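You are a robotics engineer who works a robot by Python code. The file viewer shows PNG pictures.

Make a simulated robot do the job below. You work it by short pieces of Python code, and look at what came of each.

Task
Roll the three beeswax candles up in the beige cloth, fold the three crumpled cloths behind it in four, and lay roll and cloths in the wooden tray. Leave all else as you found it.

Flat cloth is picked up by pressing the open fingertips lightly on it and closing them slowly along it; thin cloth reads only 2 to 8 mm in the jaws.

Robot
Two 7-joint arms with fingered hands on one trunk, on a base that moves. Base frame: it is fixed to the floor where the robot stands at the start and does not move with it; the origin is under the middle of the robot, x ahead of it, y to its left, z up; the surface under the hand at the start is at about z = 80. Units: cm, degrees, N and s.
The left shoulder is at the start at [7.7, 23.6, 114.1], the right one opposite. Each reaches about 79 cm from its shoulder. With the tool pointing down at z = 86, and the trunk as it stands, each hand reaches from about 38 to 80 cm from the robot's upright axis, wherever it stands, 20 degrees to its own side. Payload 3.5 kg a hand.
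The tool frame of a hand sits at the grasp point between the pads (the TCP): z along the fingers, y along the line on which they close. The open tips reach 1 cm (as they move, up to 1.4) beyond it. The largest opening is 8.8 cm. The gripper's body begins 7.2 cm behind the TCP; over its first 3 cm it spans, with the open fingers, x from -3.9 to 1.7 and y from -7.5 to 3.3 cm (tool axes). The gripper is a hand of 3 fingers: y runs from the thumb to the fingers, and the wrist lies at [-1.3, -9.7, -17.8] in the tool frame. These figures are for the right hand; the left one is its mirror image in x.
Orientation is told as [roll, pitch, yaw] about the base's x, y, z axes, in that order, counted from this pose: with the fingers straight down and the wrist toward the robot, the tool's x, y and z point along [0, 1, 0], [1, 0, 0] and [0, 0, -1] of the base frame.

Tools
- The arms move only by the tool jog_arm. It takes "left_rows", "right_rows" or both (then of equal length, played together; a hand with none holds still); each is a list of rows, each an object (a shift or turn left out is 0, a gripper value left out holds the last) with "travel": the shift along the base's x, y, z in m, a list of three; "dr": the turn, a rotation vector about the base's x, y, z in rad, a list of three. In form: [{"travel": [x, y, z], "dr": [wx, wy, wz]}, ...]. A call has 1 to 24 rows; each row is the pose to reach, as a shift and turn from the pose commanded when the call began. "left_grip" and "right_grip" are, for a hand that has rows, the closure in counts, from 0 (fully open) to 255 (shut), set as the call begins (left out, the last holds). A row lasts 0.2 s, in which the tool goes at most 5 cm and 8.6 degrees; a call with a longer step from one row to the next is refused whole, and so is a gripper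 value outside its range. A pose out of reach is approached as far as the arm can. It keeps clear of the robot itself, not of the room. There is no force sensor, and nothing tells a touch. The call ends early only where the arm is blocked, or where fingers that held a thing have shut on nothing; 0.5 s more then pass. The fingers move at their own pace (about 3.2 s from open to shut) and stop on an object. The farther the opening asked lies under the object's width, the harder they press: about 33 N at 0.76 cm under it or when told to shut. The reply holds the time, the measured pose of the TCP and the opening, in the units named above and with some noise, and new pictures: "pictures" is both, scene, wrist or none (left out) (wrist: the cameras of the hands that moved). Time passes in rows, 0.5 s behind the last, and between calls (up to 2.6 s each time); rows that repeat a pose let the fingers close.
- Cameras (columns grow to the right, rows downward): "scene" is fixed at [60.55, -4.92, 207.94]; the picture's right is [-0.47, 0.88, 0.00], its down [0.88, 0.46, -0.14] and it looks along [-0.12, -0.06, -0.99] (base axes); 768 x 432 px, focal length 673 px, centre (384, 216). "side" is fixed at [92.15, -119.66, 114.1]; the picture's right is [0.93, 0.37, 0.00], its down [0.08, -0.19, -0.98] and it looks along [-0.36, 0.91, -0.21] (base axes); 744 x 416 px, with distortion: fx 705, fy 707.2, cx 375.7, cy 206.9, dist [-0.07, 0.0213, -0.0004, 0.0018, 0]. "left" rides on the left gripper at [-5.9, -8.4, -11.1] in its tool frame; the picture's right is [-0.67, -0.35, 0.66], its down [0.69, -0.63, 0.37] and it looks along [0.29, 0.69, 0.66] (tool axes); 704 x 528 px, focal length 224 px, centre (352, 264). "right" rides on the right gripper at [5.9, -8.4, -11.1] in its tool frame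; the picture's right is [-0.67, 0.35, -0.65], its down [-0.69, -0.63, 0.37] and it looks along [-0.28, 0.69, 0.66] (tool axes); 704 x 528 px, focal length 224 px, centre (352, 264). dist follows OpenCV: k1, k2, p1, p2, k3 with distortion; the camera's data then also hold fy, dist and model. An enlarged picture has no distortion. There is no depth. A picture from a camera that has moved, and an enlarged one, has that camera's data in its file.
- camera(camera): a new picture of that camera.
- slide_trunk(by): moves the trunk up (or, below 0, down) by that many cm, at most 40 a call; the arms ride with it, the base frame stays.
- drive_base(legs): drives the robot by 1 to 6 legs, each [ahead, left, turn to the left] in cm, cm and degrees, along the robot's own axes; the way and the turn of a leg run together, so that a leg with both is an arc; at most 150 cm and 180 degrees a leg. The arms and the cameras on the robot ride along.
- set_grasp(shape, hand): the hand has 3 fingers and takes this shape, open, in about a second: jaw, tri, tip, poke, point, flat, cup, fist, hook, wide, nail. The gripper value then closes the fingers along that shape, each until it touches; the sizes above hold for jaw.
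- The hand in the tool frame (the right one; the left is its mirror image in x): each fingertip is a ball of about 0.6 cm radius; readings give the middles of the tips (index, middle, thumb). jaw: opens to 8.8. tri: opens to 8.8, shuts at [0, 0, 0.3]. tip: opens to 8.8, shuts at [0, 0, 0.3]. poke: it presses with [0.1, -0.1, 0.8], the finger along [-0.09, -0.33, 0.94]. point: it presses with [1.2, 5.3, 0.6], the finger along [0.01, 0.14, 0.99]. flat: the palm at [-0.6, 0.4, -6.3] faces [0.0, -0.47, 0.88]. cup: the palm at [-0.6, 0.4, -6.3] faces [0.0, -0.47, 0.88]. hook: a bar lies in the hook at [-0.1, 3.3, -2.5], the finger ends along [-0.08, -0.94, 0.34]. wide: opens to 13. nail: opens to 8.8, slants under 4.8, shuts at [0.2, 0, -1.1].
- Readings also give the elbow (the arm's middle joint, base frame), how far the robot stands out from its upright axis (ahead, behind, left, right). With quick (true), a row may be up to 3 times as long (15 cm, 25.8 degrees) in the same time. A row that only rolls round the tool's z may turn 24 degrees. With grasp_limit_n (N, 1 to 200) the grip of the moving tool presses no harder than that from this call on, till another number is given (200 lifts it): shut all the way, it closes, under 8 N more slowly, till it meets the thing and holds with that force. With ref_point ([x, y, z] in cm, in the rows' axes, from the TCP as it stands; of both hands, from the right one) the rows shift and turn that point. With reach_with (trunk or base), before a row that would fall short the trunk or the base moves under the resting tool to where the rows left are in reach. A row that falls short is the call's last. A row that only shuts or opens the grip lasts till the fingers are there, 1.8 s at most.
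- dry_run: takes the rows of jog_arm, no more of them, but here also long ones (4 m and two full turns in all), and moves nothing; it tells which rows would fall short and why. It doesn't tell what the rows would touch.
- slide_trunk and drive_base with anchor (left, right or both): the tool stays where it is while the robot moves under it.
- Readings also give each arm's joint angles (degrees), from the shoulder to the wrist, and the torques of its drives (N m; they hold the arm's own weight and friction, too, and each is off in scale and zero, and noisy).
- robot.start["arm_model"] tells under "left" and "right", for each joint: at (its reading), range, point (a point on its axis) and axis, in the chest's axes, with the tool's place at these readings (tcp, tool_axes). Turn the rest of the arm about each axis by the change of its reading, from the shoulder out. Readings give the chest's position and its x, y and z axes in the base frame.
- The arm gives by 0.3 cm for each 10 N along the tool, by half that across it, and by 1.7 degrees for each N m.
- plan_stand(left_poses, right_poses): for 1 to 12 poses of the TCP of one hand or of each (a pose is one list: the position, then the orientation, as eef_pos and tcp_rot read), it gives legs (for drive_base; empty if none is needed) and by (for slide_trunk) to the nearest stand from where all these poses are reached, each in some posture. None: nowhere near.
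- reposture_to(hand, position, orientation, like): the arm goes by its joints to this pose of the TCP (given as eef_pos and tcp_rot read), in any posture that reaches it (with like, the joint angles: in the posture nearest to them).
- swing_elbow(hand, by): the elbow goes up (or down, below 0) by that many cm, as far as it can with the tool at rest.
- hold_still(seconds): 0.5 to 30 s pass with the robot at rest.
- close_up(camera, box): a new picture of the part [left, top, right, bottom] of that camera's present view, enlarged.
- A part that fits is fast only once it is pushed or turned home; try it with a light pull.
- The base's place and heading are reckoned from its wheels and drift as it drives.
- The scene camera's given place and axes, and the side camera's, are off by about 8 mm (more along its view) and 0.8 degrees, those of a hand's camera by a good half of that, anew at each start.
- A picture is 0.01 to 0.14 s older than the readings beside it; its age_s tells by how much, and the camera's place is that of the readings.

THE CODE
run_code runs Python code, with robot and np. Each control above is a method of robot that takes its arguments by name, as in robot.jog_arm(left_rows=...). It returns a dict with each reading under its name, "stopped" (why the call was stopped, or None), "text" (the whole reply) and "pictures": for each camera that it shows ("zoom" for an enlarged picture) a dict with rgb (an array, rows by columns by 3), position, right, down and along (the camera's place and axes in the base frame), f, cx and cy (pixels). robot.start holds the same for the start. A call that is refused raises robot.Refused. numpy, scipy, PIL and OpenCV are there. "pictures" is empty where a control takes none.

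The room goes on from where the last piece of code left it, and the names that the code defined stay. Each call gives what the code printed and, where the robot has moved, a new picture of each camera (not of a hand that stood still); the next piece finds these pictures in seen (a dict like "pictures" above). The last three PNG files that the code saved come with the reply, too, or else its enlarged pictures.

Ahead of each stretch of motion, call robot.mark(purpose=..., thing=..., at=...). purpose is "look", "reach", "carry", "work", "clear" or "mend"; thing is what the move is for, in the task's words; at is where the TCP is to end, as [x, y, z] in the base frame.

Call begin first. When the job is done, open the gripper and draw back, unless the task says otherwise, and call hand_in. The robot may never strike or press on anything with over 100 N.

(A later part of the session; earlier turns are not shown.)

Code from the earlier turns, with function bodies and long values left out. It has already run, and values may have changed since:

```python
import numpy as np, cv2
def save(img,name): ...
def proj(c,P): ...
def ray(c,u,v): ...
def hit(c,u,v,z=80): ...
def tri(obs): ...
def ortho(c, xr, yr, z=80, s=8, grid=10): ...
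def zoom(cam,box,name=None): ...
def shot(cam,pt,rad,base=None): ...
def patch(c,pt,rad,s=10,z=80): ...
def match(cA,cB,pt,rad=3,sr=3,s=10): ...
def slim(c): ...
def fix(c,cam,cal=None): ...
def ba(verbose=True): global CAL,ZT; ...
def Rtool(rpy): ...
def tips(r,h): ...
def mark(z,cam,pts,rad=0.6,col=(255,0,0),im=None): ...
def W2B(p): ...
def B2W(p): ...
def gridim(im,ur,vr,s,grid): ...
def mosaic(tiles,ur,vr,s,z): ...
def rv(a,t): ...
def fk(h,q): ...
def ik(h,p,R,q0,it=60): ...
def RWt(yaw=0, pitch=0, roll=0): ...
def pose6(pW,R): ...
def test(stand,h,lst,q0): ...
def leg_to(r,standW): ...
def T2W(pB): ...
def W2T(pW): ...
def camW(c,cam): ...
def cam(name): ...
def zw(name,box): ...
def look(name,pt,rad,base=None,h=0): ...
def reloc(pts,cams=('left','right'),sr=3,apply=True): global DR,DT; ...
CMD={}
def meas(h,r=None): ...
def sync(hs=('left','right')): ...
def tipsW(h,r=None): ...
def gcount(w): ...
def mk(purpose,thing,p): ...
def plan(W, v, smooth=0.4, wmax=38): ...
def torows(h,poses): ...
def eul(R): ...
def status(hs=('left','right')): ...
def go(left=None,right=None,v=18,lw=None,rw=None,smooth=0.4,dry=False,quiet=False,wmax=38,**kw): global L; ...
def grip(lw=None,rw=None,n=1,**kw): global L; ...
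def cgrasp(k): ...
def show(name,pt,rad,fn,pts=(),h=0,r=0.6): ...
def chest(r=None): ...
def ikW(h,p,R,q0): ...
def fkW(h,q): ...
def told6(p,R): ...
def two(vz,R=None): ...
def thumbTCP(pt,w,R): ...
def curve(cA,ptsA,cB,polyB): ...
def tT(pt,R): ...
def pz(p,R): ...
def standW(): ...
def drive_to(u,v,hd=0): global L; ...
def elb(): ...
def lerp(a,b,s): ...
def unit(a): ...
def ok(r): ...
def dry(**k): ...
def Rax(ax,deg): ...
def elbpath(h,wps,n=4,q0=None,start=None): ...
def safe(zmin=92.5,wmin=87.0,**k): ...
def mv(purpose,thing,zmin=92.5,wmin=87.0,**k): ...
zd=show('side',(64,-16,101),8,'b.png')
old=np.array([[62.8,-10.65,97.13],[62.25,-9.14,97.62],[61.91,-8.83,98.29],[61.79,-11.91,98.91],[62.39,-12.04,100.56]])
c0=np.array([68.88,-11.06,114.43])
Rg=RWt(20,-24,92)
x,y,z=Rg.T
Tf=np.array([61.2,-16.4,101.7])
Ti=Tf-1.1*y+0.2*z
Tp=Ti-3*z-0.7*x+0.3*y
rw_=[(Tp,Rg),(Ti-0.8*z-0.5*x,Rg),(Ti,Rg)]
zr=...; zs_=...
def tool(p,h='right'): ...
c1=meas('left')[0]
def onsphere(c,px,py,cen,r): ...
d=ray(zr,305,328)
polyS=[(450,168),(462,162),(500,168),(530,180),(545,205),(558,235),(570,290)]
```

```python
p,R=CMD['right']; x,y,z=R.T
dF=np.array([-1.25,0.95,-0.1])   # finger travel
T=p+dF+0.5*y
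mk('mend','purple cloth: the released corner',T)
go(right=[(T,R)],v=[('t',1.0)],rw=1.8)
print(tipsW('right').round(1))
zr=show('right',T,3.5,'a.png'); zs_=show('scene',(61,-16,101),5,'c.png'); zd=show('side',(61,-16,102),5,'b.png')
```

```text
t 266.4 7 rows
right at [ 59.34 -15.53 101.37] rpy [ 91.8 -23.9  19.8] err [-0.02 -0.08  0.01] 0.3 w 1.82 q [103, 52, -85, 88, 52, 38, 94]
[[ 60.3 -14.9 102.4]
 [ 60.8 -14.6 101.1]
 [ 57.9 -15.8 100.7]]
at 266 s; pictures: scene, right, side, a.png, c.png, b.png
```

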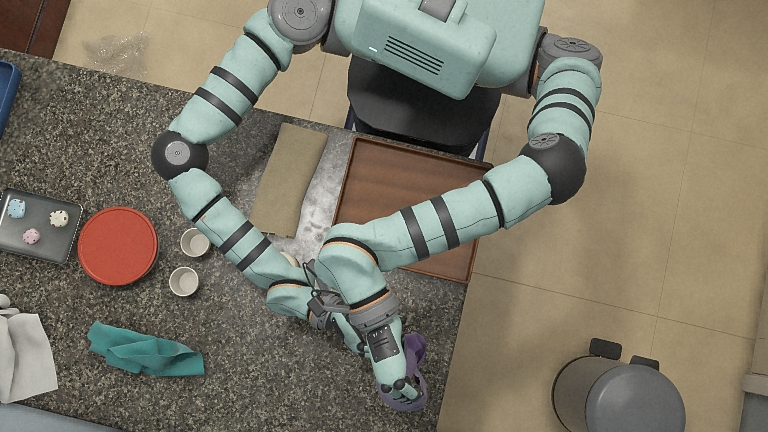

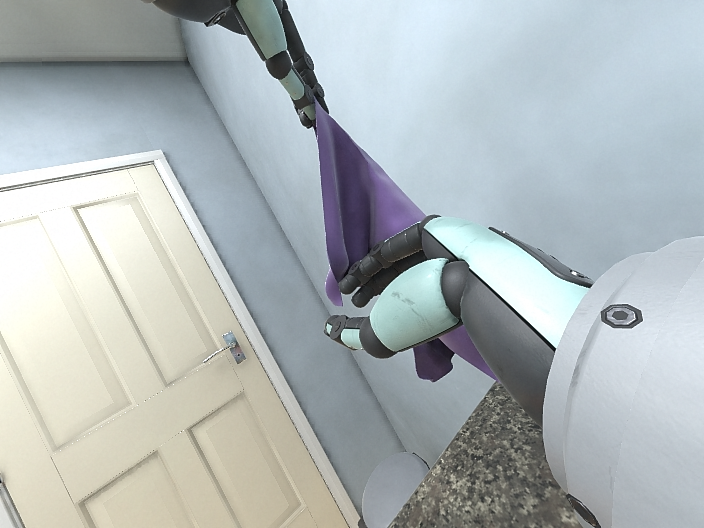

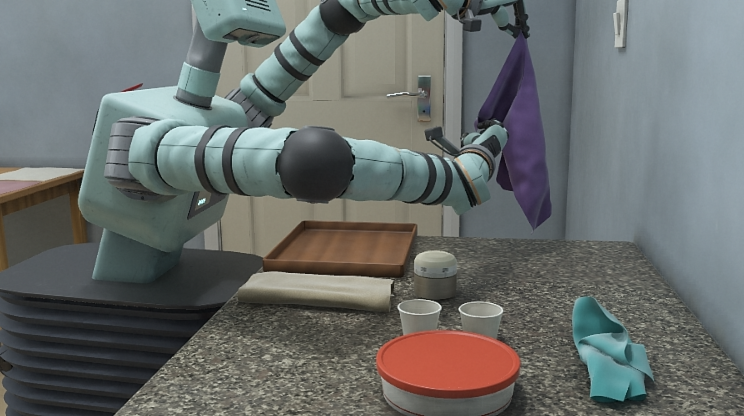

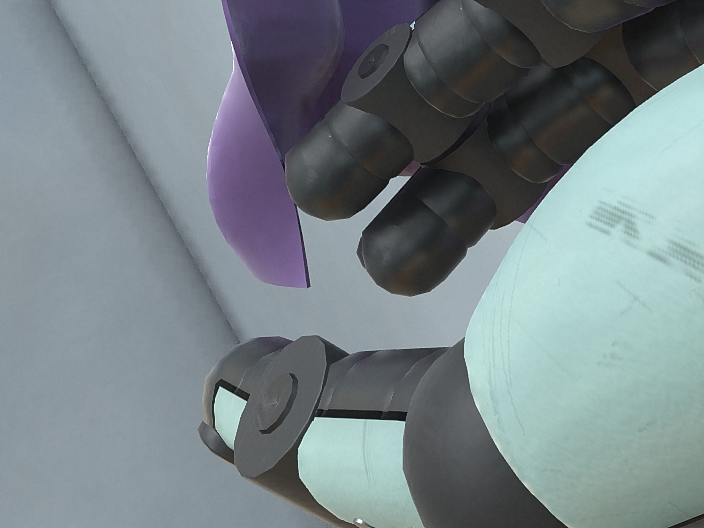

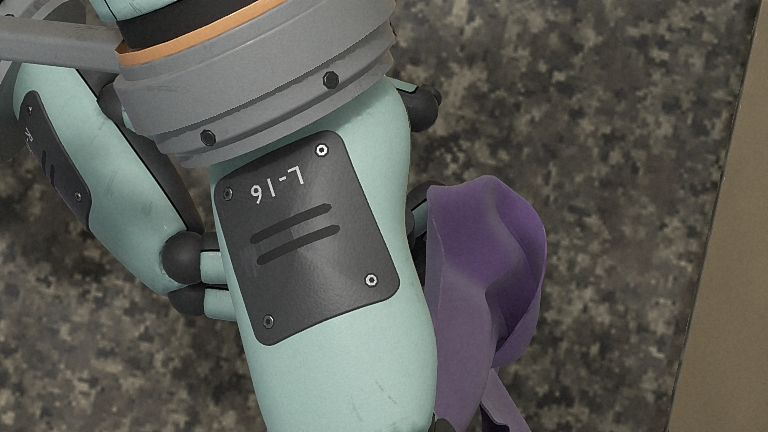

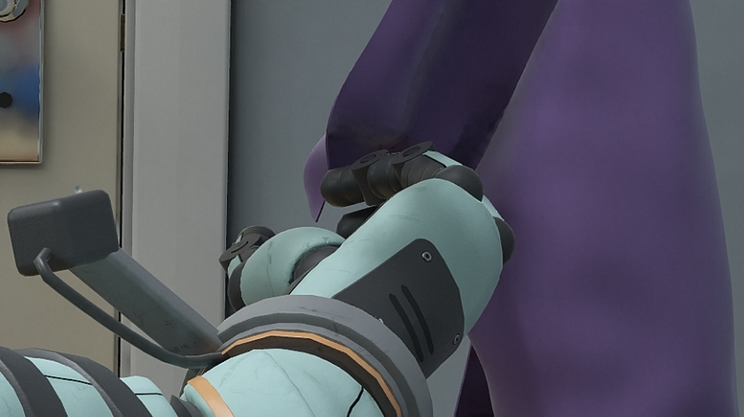

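```python
p,R=CMD['right']; x,y,z=R.T
T=p+np.array([1.9,0.1,0.1])
mk('mend','purple cloth: the released corner',T)
go(right=[(T,R)],v=[('t',1.0)])
print(tipsW('right').round(1))
zr=show('right',T,3.5,'a.png'); zs_=show('scene',(61,-16,101),5,'c.png'); zd=show('side',(61,-16,102),5,'b.png')
```

```text
t 268.1 7 rows
right at [ 61.26 -15.39 101.44] rpy [ 91.7 -23.9  19.9] err [-0.   -0.04 -0.02] 0.4 w 1.82 q [105, 49, -87, 82, 48, 41, 98]
[[ 62.2 -14.7 102.5]
 [ 62.7 -14.4 101.1]
 [ 59.8 -15.6 100.8]]
at 268 s; pictures: scene, right, side, a.png, c.png, b.png
```

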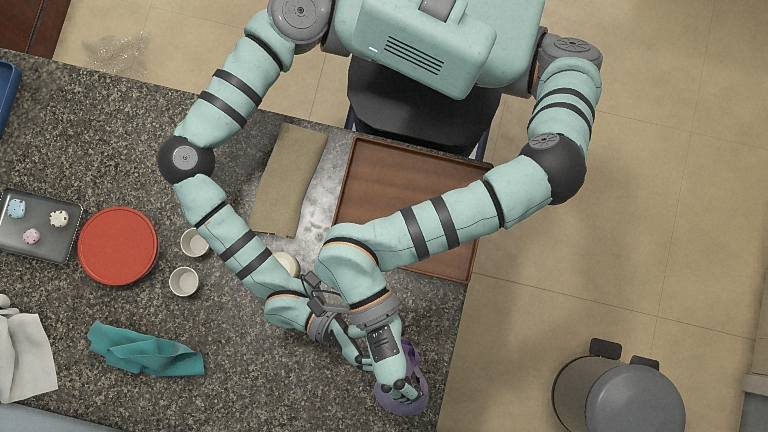

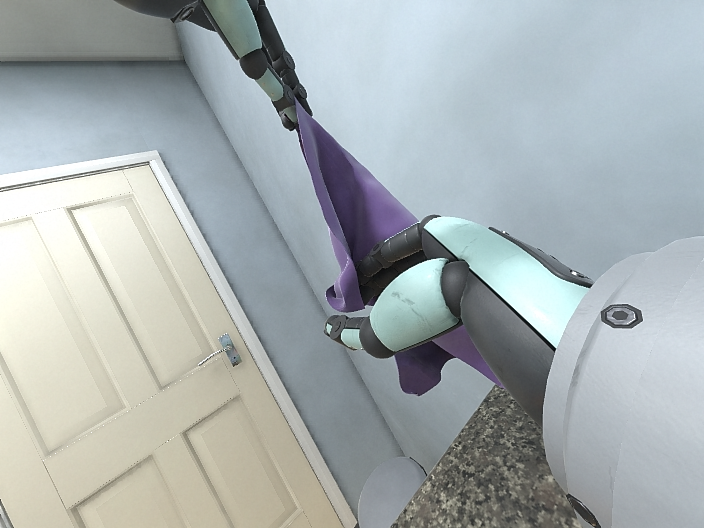

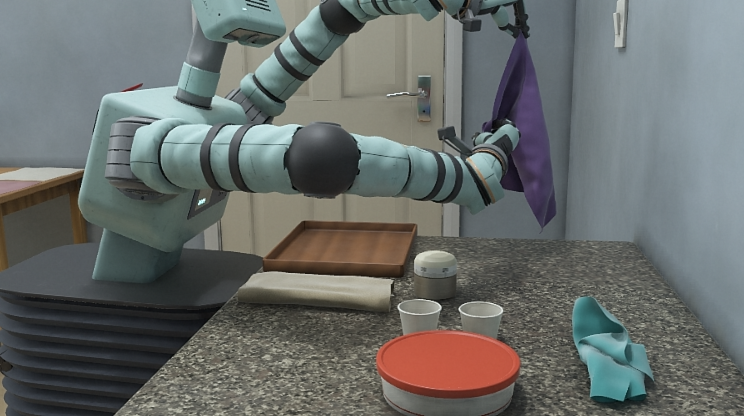

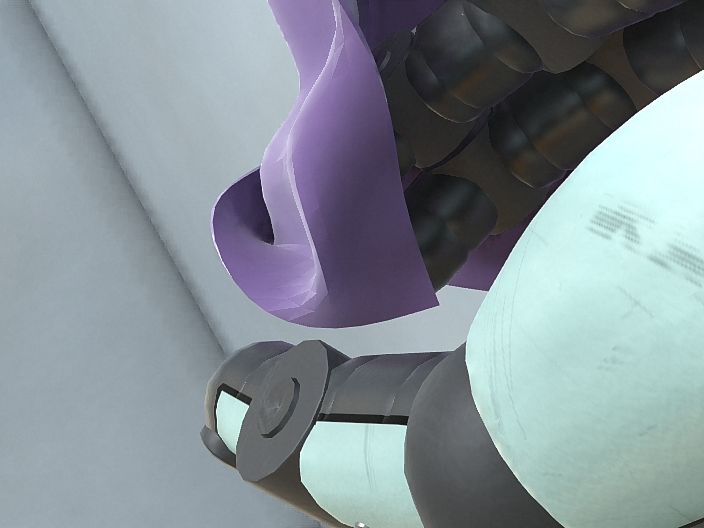

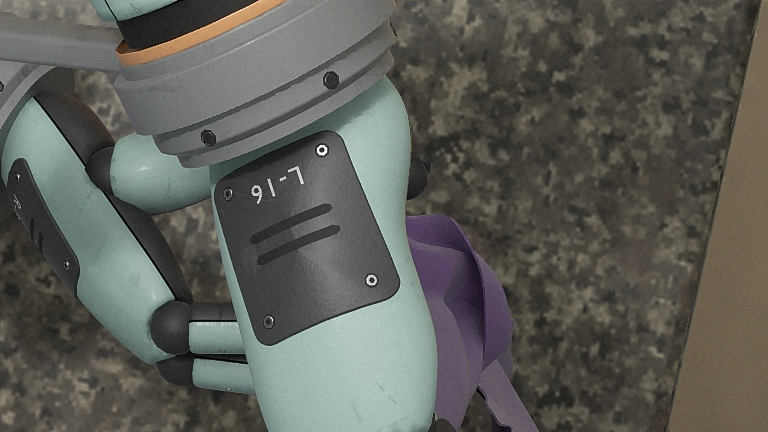

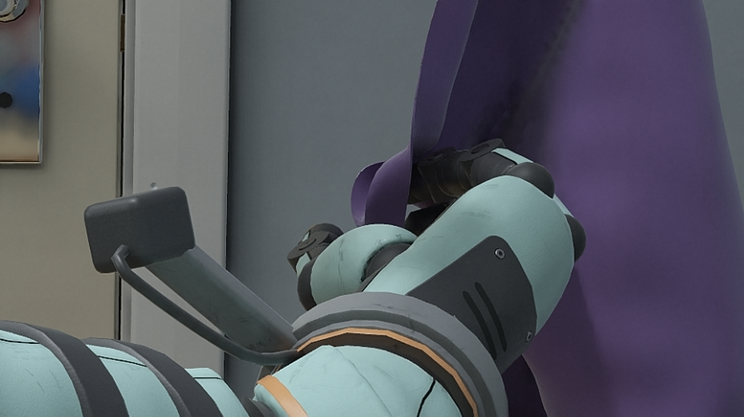

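```python
p,R=CMD['right']; x,y,z=R.T
T=p+0.45*x-0.1*y
mk('mend','purple cloth: pinch the corner',T)
go(right=[(T,R)],v=[('t',1.0)],rw=0,grasp_limit_n=18)
zr=show('right',T,3.5,'a.png'); zl=show('left',CMD['left'][0],3.5,'b.png'); print(np.linalg.norm(T-CMD['left'][0]))
```

```text
t 271.2 7 rows
right at [ 61.03 -15.56 101.85] rpy [ 91.8 -23.9  19.8] err [ 0.02 -0.1   0.02] 0.3 w 0.0 q [105, 50, -87, 83, 49, 41, 98]
17.415428335053218
at 272 s; pictures: scene, right, side, a.png, b.png
```

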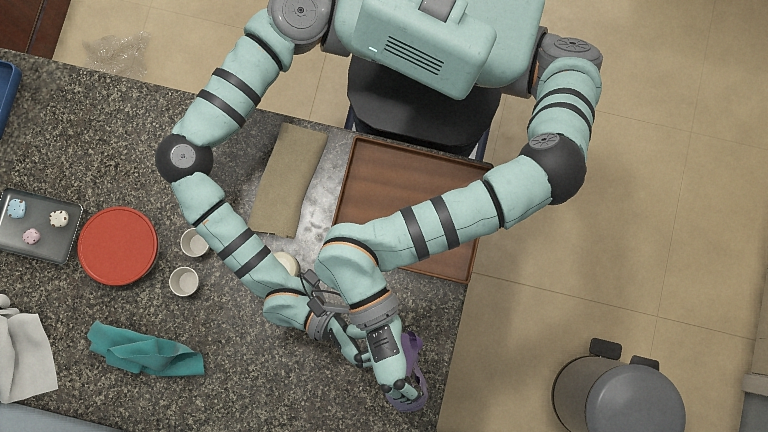

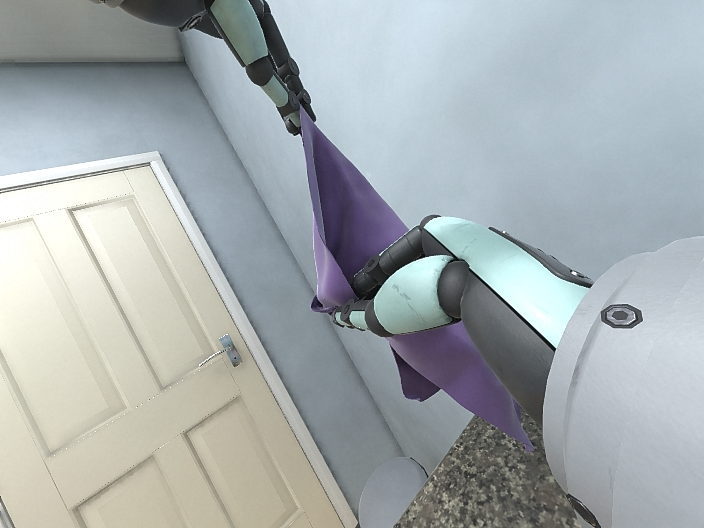

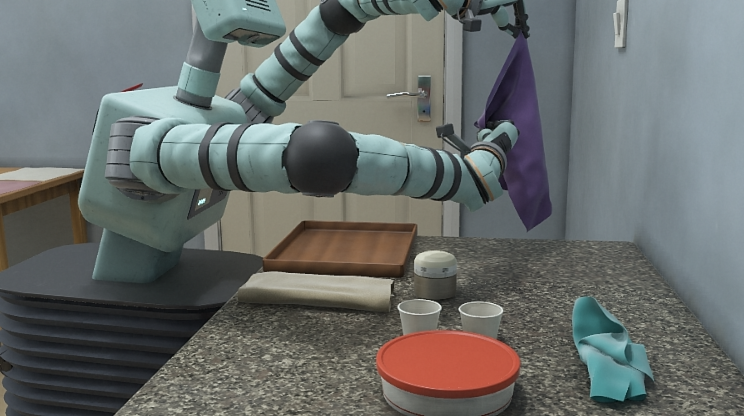

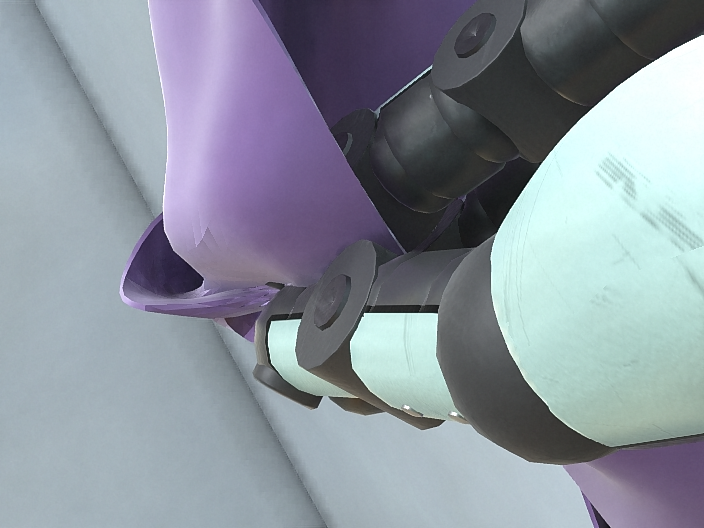

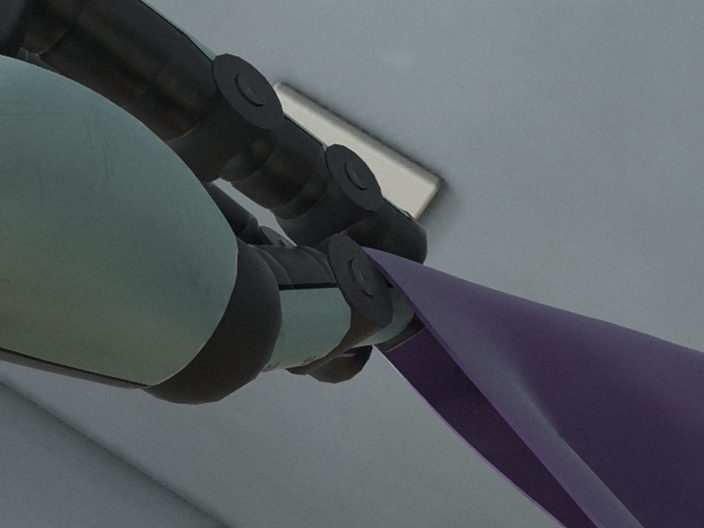

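```python
pr0=CMD['right'][0].copy(); pl0=CMD['left'][0].copy()
d0=unit(pl0-pr0); d1=np.array([0,1,0.]); ang=np.arccos(d0@d1)
pl1=np.array([58,-10.6,110.5])
Er=[(22,-35,62),(20,-48,32),(15,-45,5),(15,-30,-8)]
lw_=[];rw_=[]
for s,e in zip((0.25,0.5,0.75,1.0),Er):
    d=(np.sin((1-s)*ang)*d0+np.sin(s*ang)*d1)/np.sin(ang)
    pl=lerp(pl0,pl1,s)+np.array([0,0,2.5*np.sin(np.pi*s)]); ln=17.3+0.2*s
    lw_.append((pl,RWt(*lerp((25,-42,18),(-15,-30,8),s)))); rw_.append((pl-ln*d,RWt(*e)))
print([w[0].round(1).tolist() for w in rw_])
def camgap(lw_,rw_):
    out=[]
    for (pl,Rl),(pr,Rr) in zip(lw_,rw_):
        cl=pl+Rl@np.array([-5.9,-8.4,-11.1]); cr=pr+Rr@np.array([5.9,-8.4,-11.1])
        def seg(p,R,sx): return [p+R@np.array(a) for a in [(0,0,-3),(0,0,-7),(sx*-1,-3,-10),(sx*-1.2,-6,-14),(sx*-1.3,-9.7,-17.8)]]
        out.append((round(float(np.linalg.norm(cl-cr)),1),round(float(min(np.linalg.norm(cl-q) for q in seg(pr,Rr,1))),1),round(float(min(np.linalg.norm(cr-q) for q in seg(pl,Rl,-1))),1)))
    return out
print(camgap(lw_,rw_))
if mv('work','purple cloth: spread it by two corners',left=lw_,right=rw_,v=12):
    za=show('left',(58,-20,100),10,'a.png'); zs_=show('scene',(57,-19,98),11,'b.png'); zd=show('side',(58,-20,97),15,'c.png')
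```

```text
[[59.5, -20.7, 103.6], [58.5, -24.9, 106.1], [58.1, -27.5, 108.4], [58.0, -28.1, 110.5]]
[(15.6, 14.6, 21.5), (16.1, 13.8, 22.6), (11.8, 13.9, 19.6), (9.6, 16.6, 16.6)]
left lowest elbow [ 29.  19. 120.] wrist [ 41.  -7. 121.] ikerr 0.0 q [148, 73, -95, 118, 84, -76, 94]
right lowest elbow [ 34. -66. 101.] wrist [ 58. -37.  98.] ikerr 0.0 q [121, 60, -59, 114, 86, -104, 98]
dry OK
t 278.6 18 rows
left at [ 57.95 -10.6  110.53] rpy [  7.8 -30.2 -15. ] err [-0.05 -0.    0.03] 0.3 w 0.0 q [145, 74, -90, 118, 85, -79, 94]
right at [ 58.   -28.09 110.5 ] rpy [ -8.  -30.   15.3] err [-0.    0.01 -0.  ] 0.3 w 0.0 q [122, 60, -58, 114, 87, -104, 97]
elbows [ 30.  19. 119.] [ 37. -59. 113.]
at 280 s; pictures: scene, right, left, side, a.png, b.png, c.png
```

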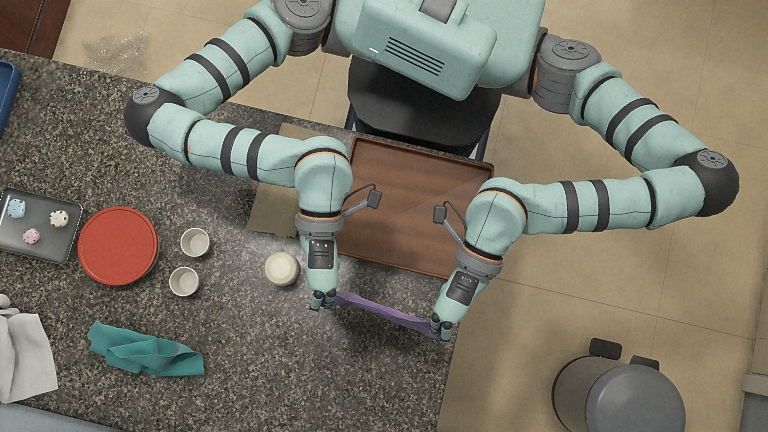

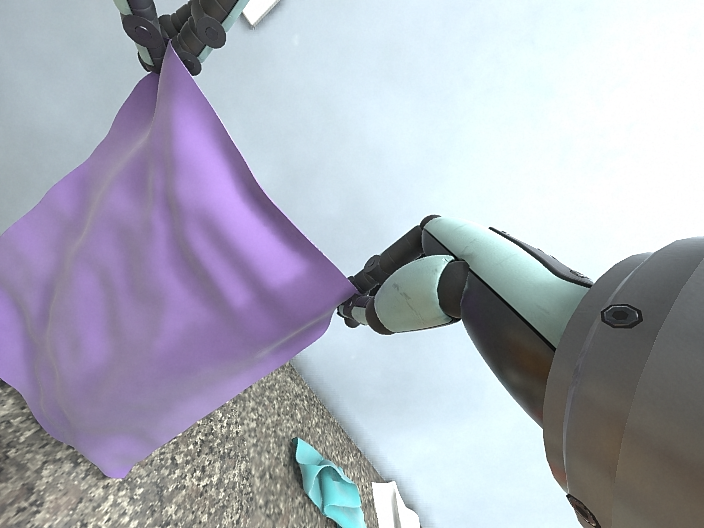

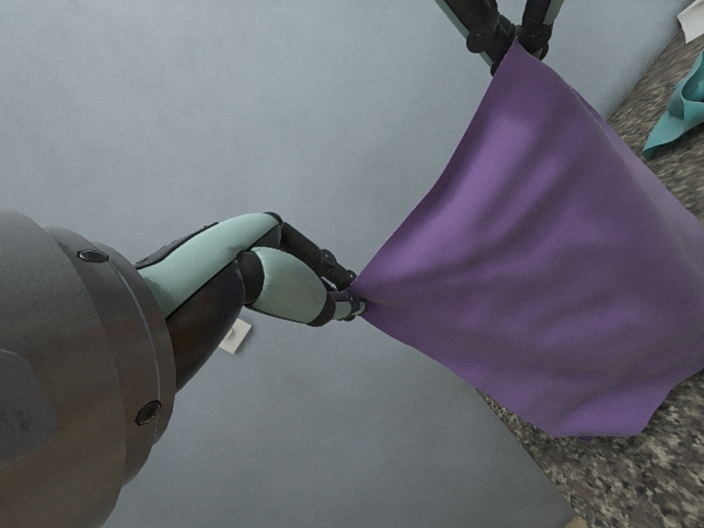

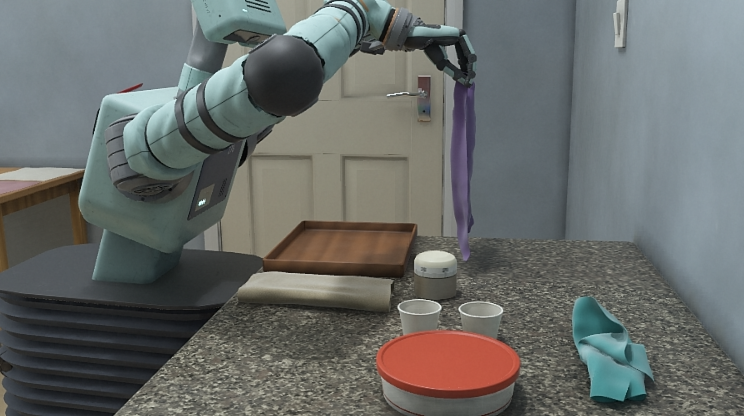

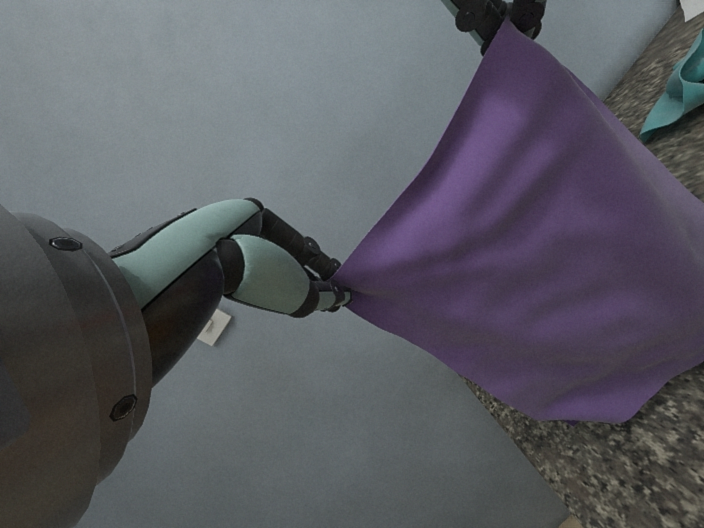

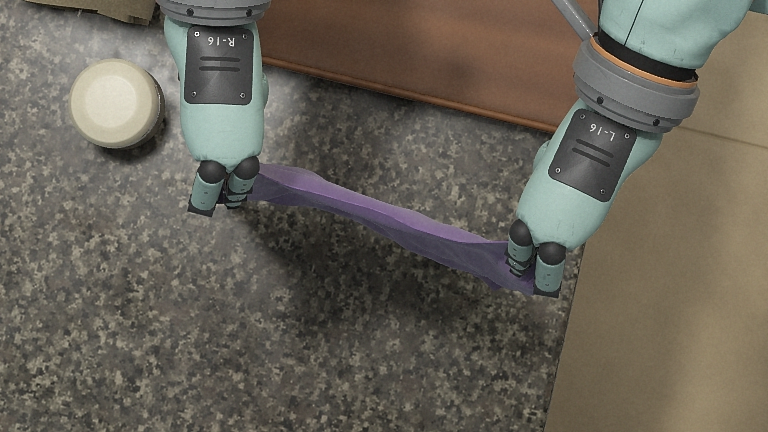

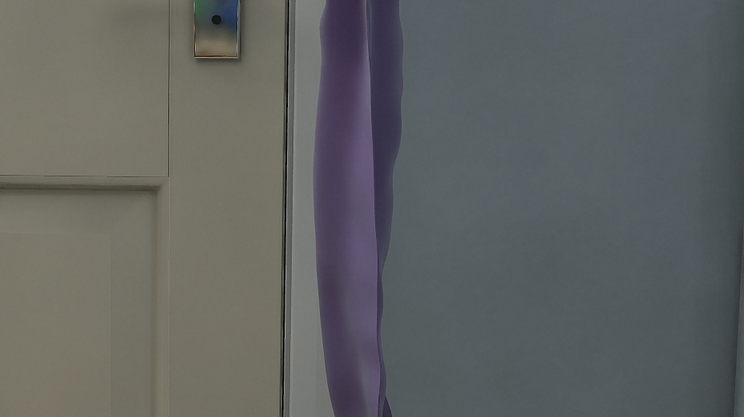

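```python
zd=show('side',(58,-20,84),5,'c.png'); zb=show('right',(58,-19,84),9,'b.png'); za=show('left',(58,-19,84),9,'a.png')
for z in (82,83,84): print(z,np.round(proj(zd,(58,-29.5,z))),np.round(proj(zd,(58,-9,z))))
```

```text
82 [366. 367.] [378. 180.]
83 [367. 331.] [378. 149.]
84 [367. 295.] [379. 118.]
at 280 s; pictures: c.png, b.png, a.png
```

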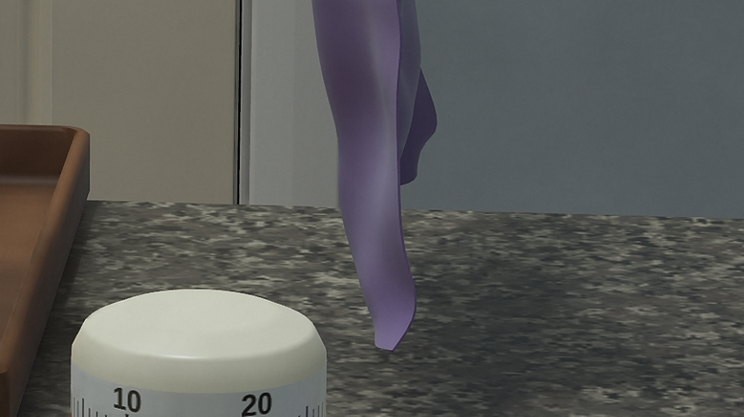

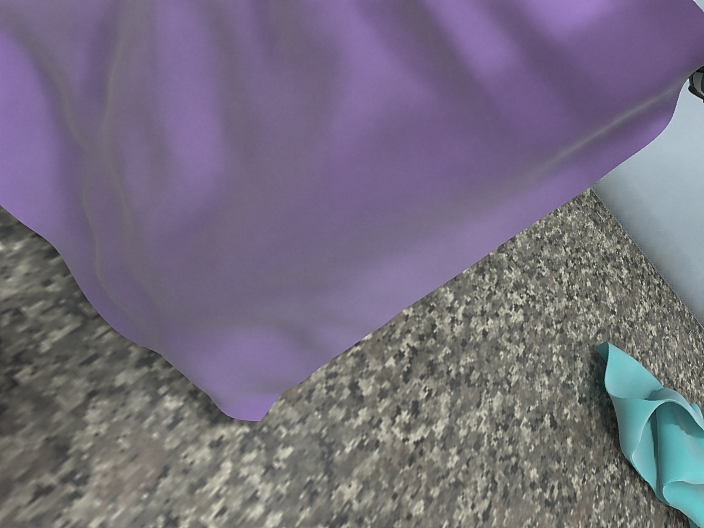

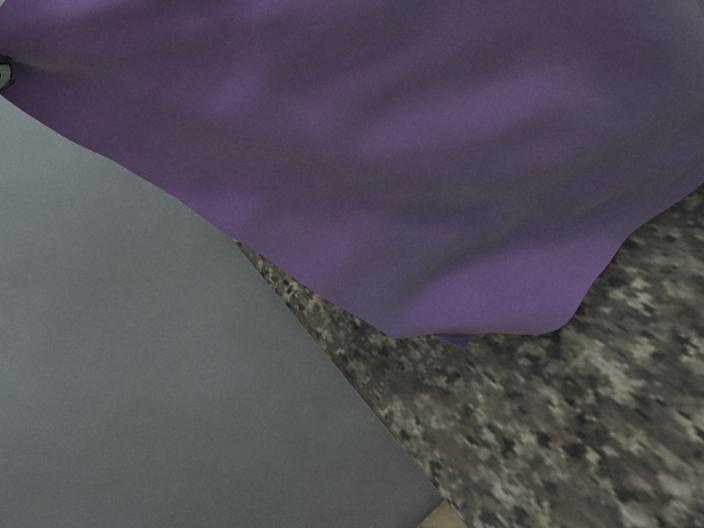

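```python
def two(path,vl,vr,El,Er):
    lw_=[(np.array([u,vl,z],float),RWt(*el)) for (u,z),el in zip(path,El)]
    rw_=[(np.array([u,vr,z],float),RWt(*er)) for (u,z),er in zip(path,Er)]
    return lw_,rw_
path=[(52.5,109.3),(57.5,106.5),(64.5,102.3),(75.5,93.0)]
lw_,rw_=two(path,-10.55,-28.15,[(-15,-30,8),(-15,-25,8),(-12,-20,6),(-12,-15,5)],[(15,-30,-8),(15,-25,-8),(12,-20,-6),(12,-15,-5)])
print(camgap(lw_,rw_))
if mv('work','purple cloth: lay its lower half flat',left=lw_,right=rw_,v=[9,8,9,9]):
    za=show('left',(64,-19,81),11,'a.png'); zb=show('right',(64,-19,81),11,'b.png'); zd=show('side',(68,-20,85),9,'c.png')
```

```text
[(9.7, 16.7, 16.7), (9.5, 16.5, 16.5), (8.6, 15.8, 15.8), (8.7, 15.9, 15.9)]
left lowest elbow [ 40.  11. 110.] wrist [ 62.  -8. 108.] ikerr 0.0 q [121, 50, -94, 74, 82, -56, 68]
right lowest elbow [ 42. -51. 103.] wrist [ 62. -31. 108.] ikerr 0.0 q [106, 40, -63, 70, 71, -75, 66]
dry OK
t 285.8 22 rows
left at [ 75.49 -10.54  93.01] rpy [  4.8 -15.3 -12.1] err [-0.01  0.01  0.01] 0.4 w 0.0 q [120, 51, -93, 75, 81, -56, 68]
right at [ 75.47 -28.13  93.02] rpy [ -5.1 -15.1  12.2] err [-0.03  0.02  0.02] 0.2 w 0.0 q [106, 41, -63, 71, 71, -76, 67]
elbows [ 40.  11. 110.] [ 42. -52. 103.]
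at 287 s; pictures: scene, right, left, side, a.png, b.png, c.png
```

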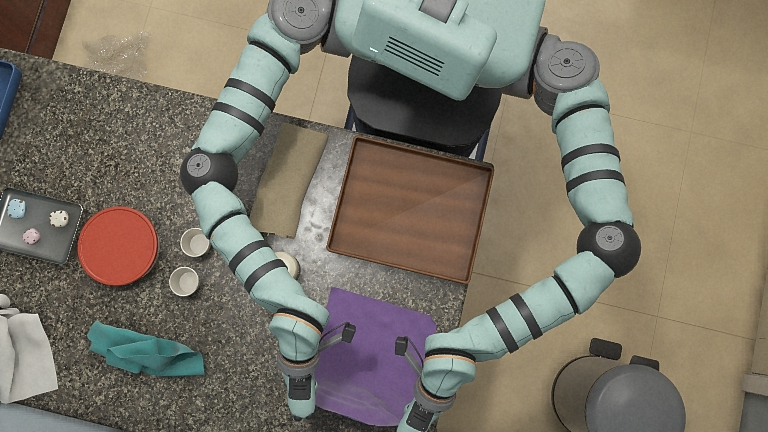

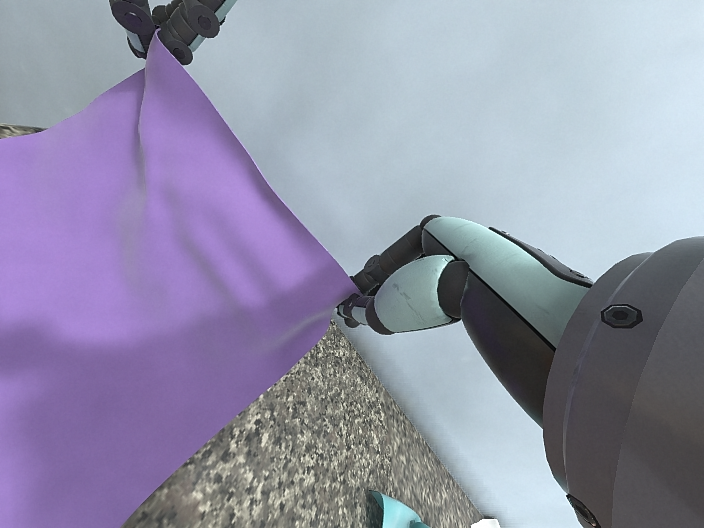

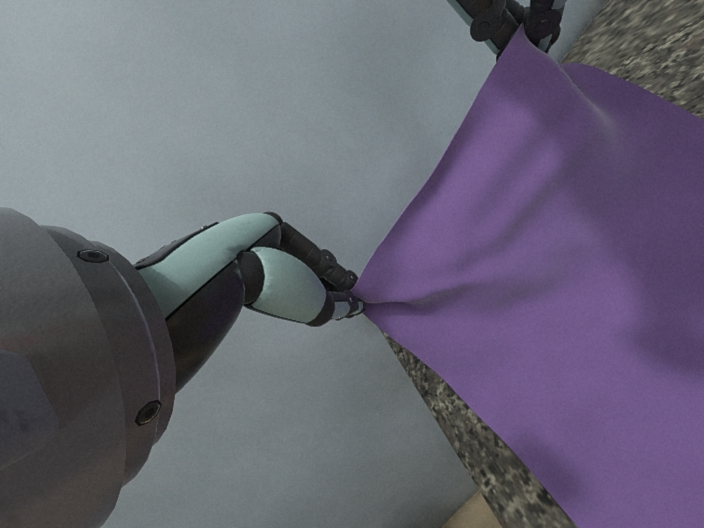

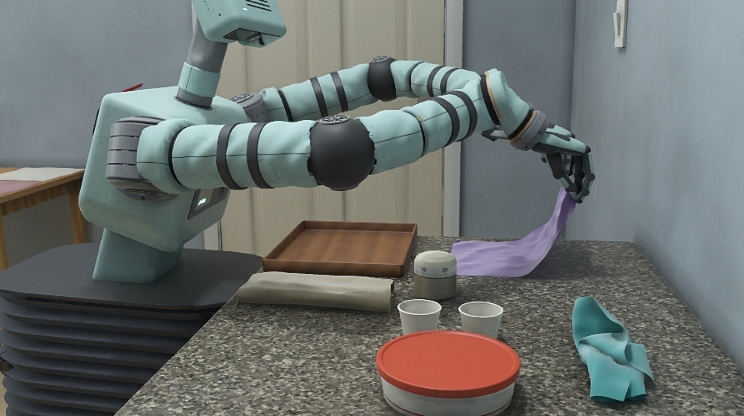

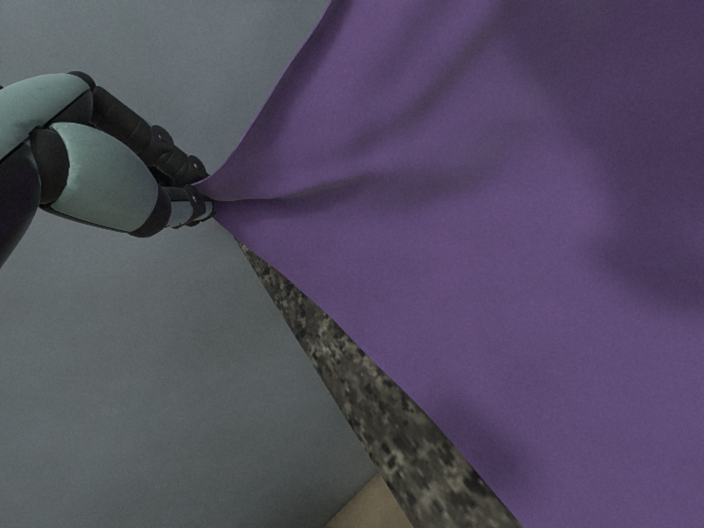

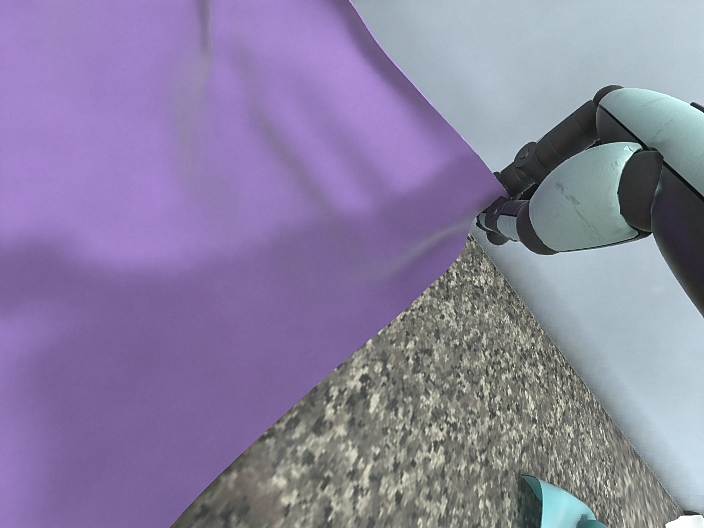

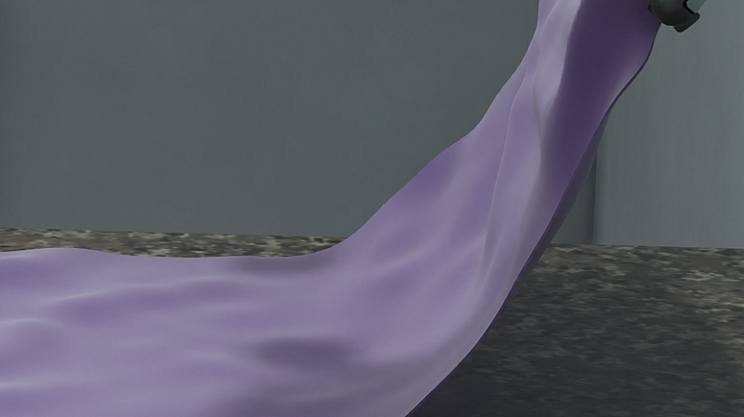

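```python
zs_=show('scene',(62,-19,80.3),12,'a.png')
ur=(52,80); vr=(-34,-4)
im=ortho(zs_,ur,vr,z=80.3,s=26,grid=0); save(gridim(im,ur,vr,26,2),'b.png')
zd=show('side',(59,-12,81),5,'c.png')
```

```text
at 287 s; pictures: a.png, b.png, c.png
```

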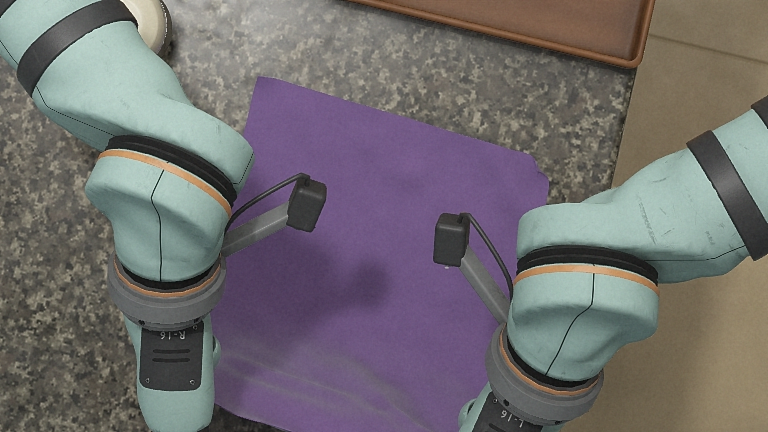

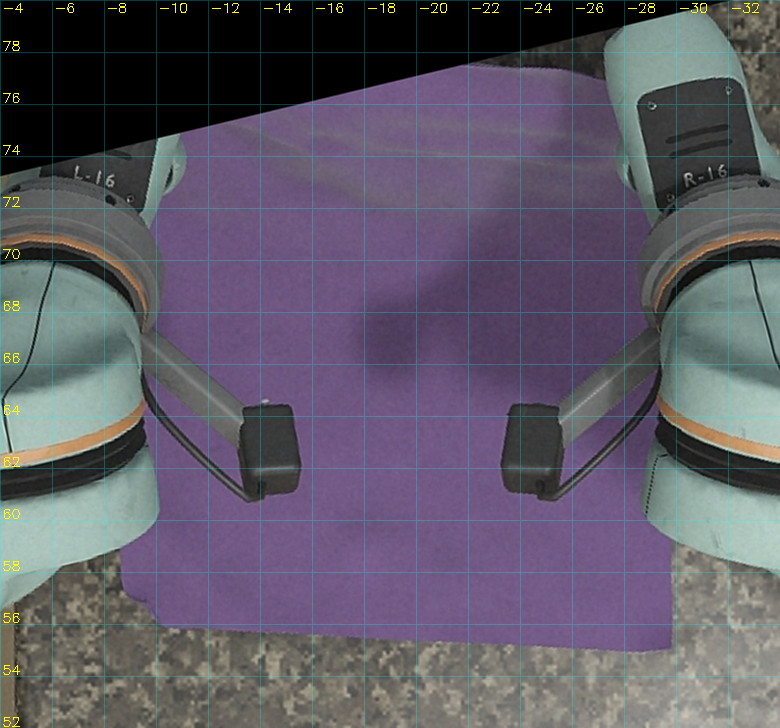

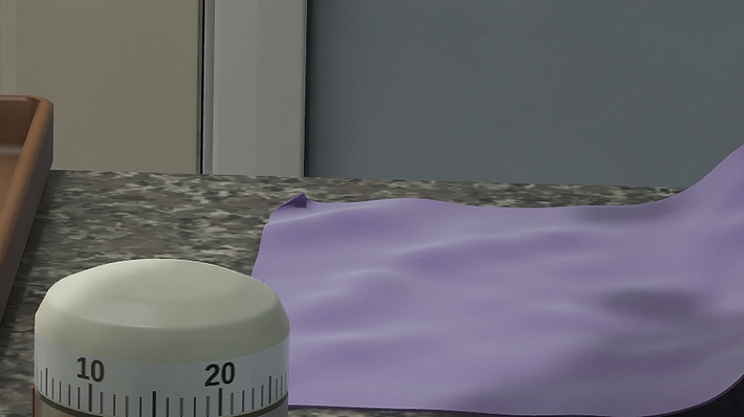

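```python
path=[(72,92.6),(67,91.6),(62,88.6),(58.5,84.8),(57.15,82.3)]
ps=[-22,-28,-33,-36,-37]
lw_,rw_=two(path,-10.5,-28.1,[(-12,p,5) for p in ps],[(12,p,-5) for p in ps])
for i,s in enumerate((0.2,0.4,0.7,0.9,1.0)):
    lw_[i][0][0]+=0.43*s; rw_[i][0][0]-=0.43*s
print(camgap(lw_,rw_))
if mv('work','purple cloth: first fold',left=lw_,right=rw_,v=[9,9,9,7,4],wmin=86):
    za=show('left',(57,-11,81),5,'a.png'); zb=show('right',(56,-28,81),5,'b.png'); zs_=show('scene',(62,-19,80.3),12,'c.png')
```

```text
[(9.1, 16.2, 16.3), (9.4, 16.4, 16.6), (9.5, 16.5, 16.9), (9.6, 16.6, 17.0), (9.7, 16.6, 17.0)]
left lowest elbow [ 37.  19. 102.] wrist [39. -7. 91.] ikerr 0.0 q [99, 63, -96, 130, 27, -94, 133]
right lowest elbow [ 37. -60.  92.] wrist [ 39. -32.  91.] ikerr 0.0 q [79, 51, -71, 128, 28, -102, 117]
dry OK
NOT MOVED
at 287 s; pictures: scene, side
```

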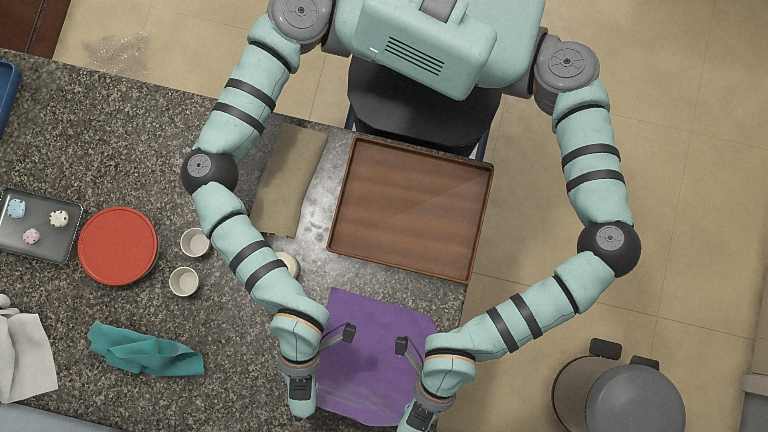

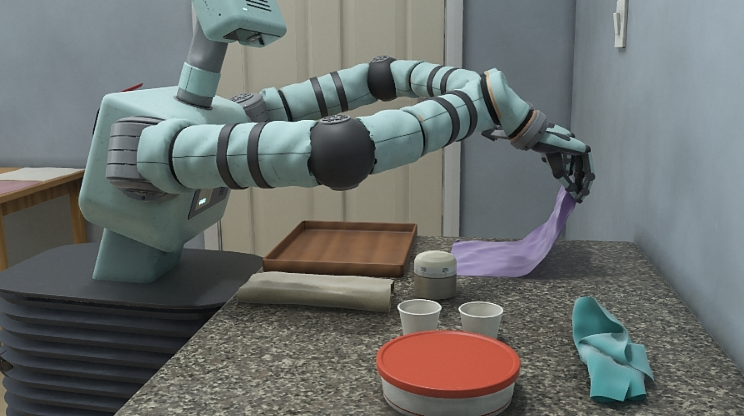

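```python
ps=[-20,-25,-29,-31,-32]
lw_,rw_=two(path,-10.5,-28.1,[(-12,p,5) for p in ps],[(14,p,-2) for p in ps])
for i,s in enumerate((0.2,0.4,0.7,0.9,1.0)):
    lw_[i][0][0]+=0.43*s; rw_[i][0][0]-=0.43*s
if mv('work','purple cloth: first fold',left=lw_,right=rw_,v=[9,9,9,7,4],wmin=86):
    za=show('left',(57,-11,81),5,'a.png'); zb=show('right',(56,-28,81),5,'b.png'); zs_=show('scene',(62,-19,80.3),12,'c.png')
```

```text
left lowest elbow [ 37.  19. 103.] wrist [40. -7. 92.] ikerr 0.0 q [103, 63, -97, 130, 34, -90, 130]
right lowest elbow [ 37. -62.  93.] wrist [ 40. -33.  92.] ikerr 0.0 q [78, 54, -67, 128, 33, -94, 111]
dry OK
t 291.5 18 rows
left at [ 57.51 -10.57  82.39] rpy [  5.  -32.3 -12.2] err [-0.07 -0.07  0.09] 0.4 w 0.0 q [104, 64, -97, 131, 34, -90, 131]
right at [ 56.63 -28.21  82.35] rpy [ -2.2 -31.8  14. ] err [-0.09 -0.11  0.05] 0.3 w 0.0 q [80, 55, -68, 129, 34, -95, 112]
elbows [ 37.  19. 104.] [ 37. -62.  93.]
at 291 s; pictures: scene, right, left, side, a.png, b.png, c.png
```

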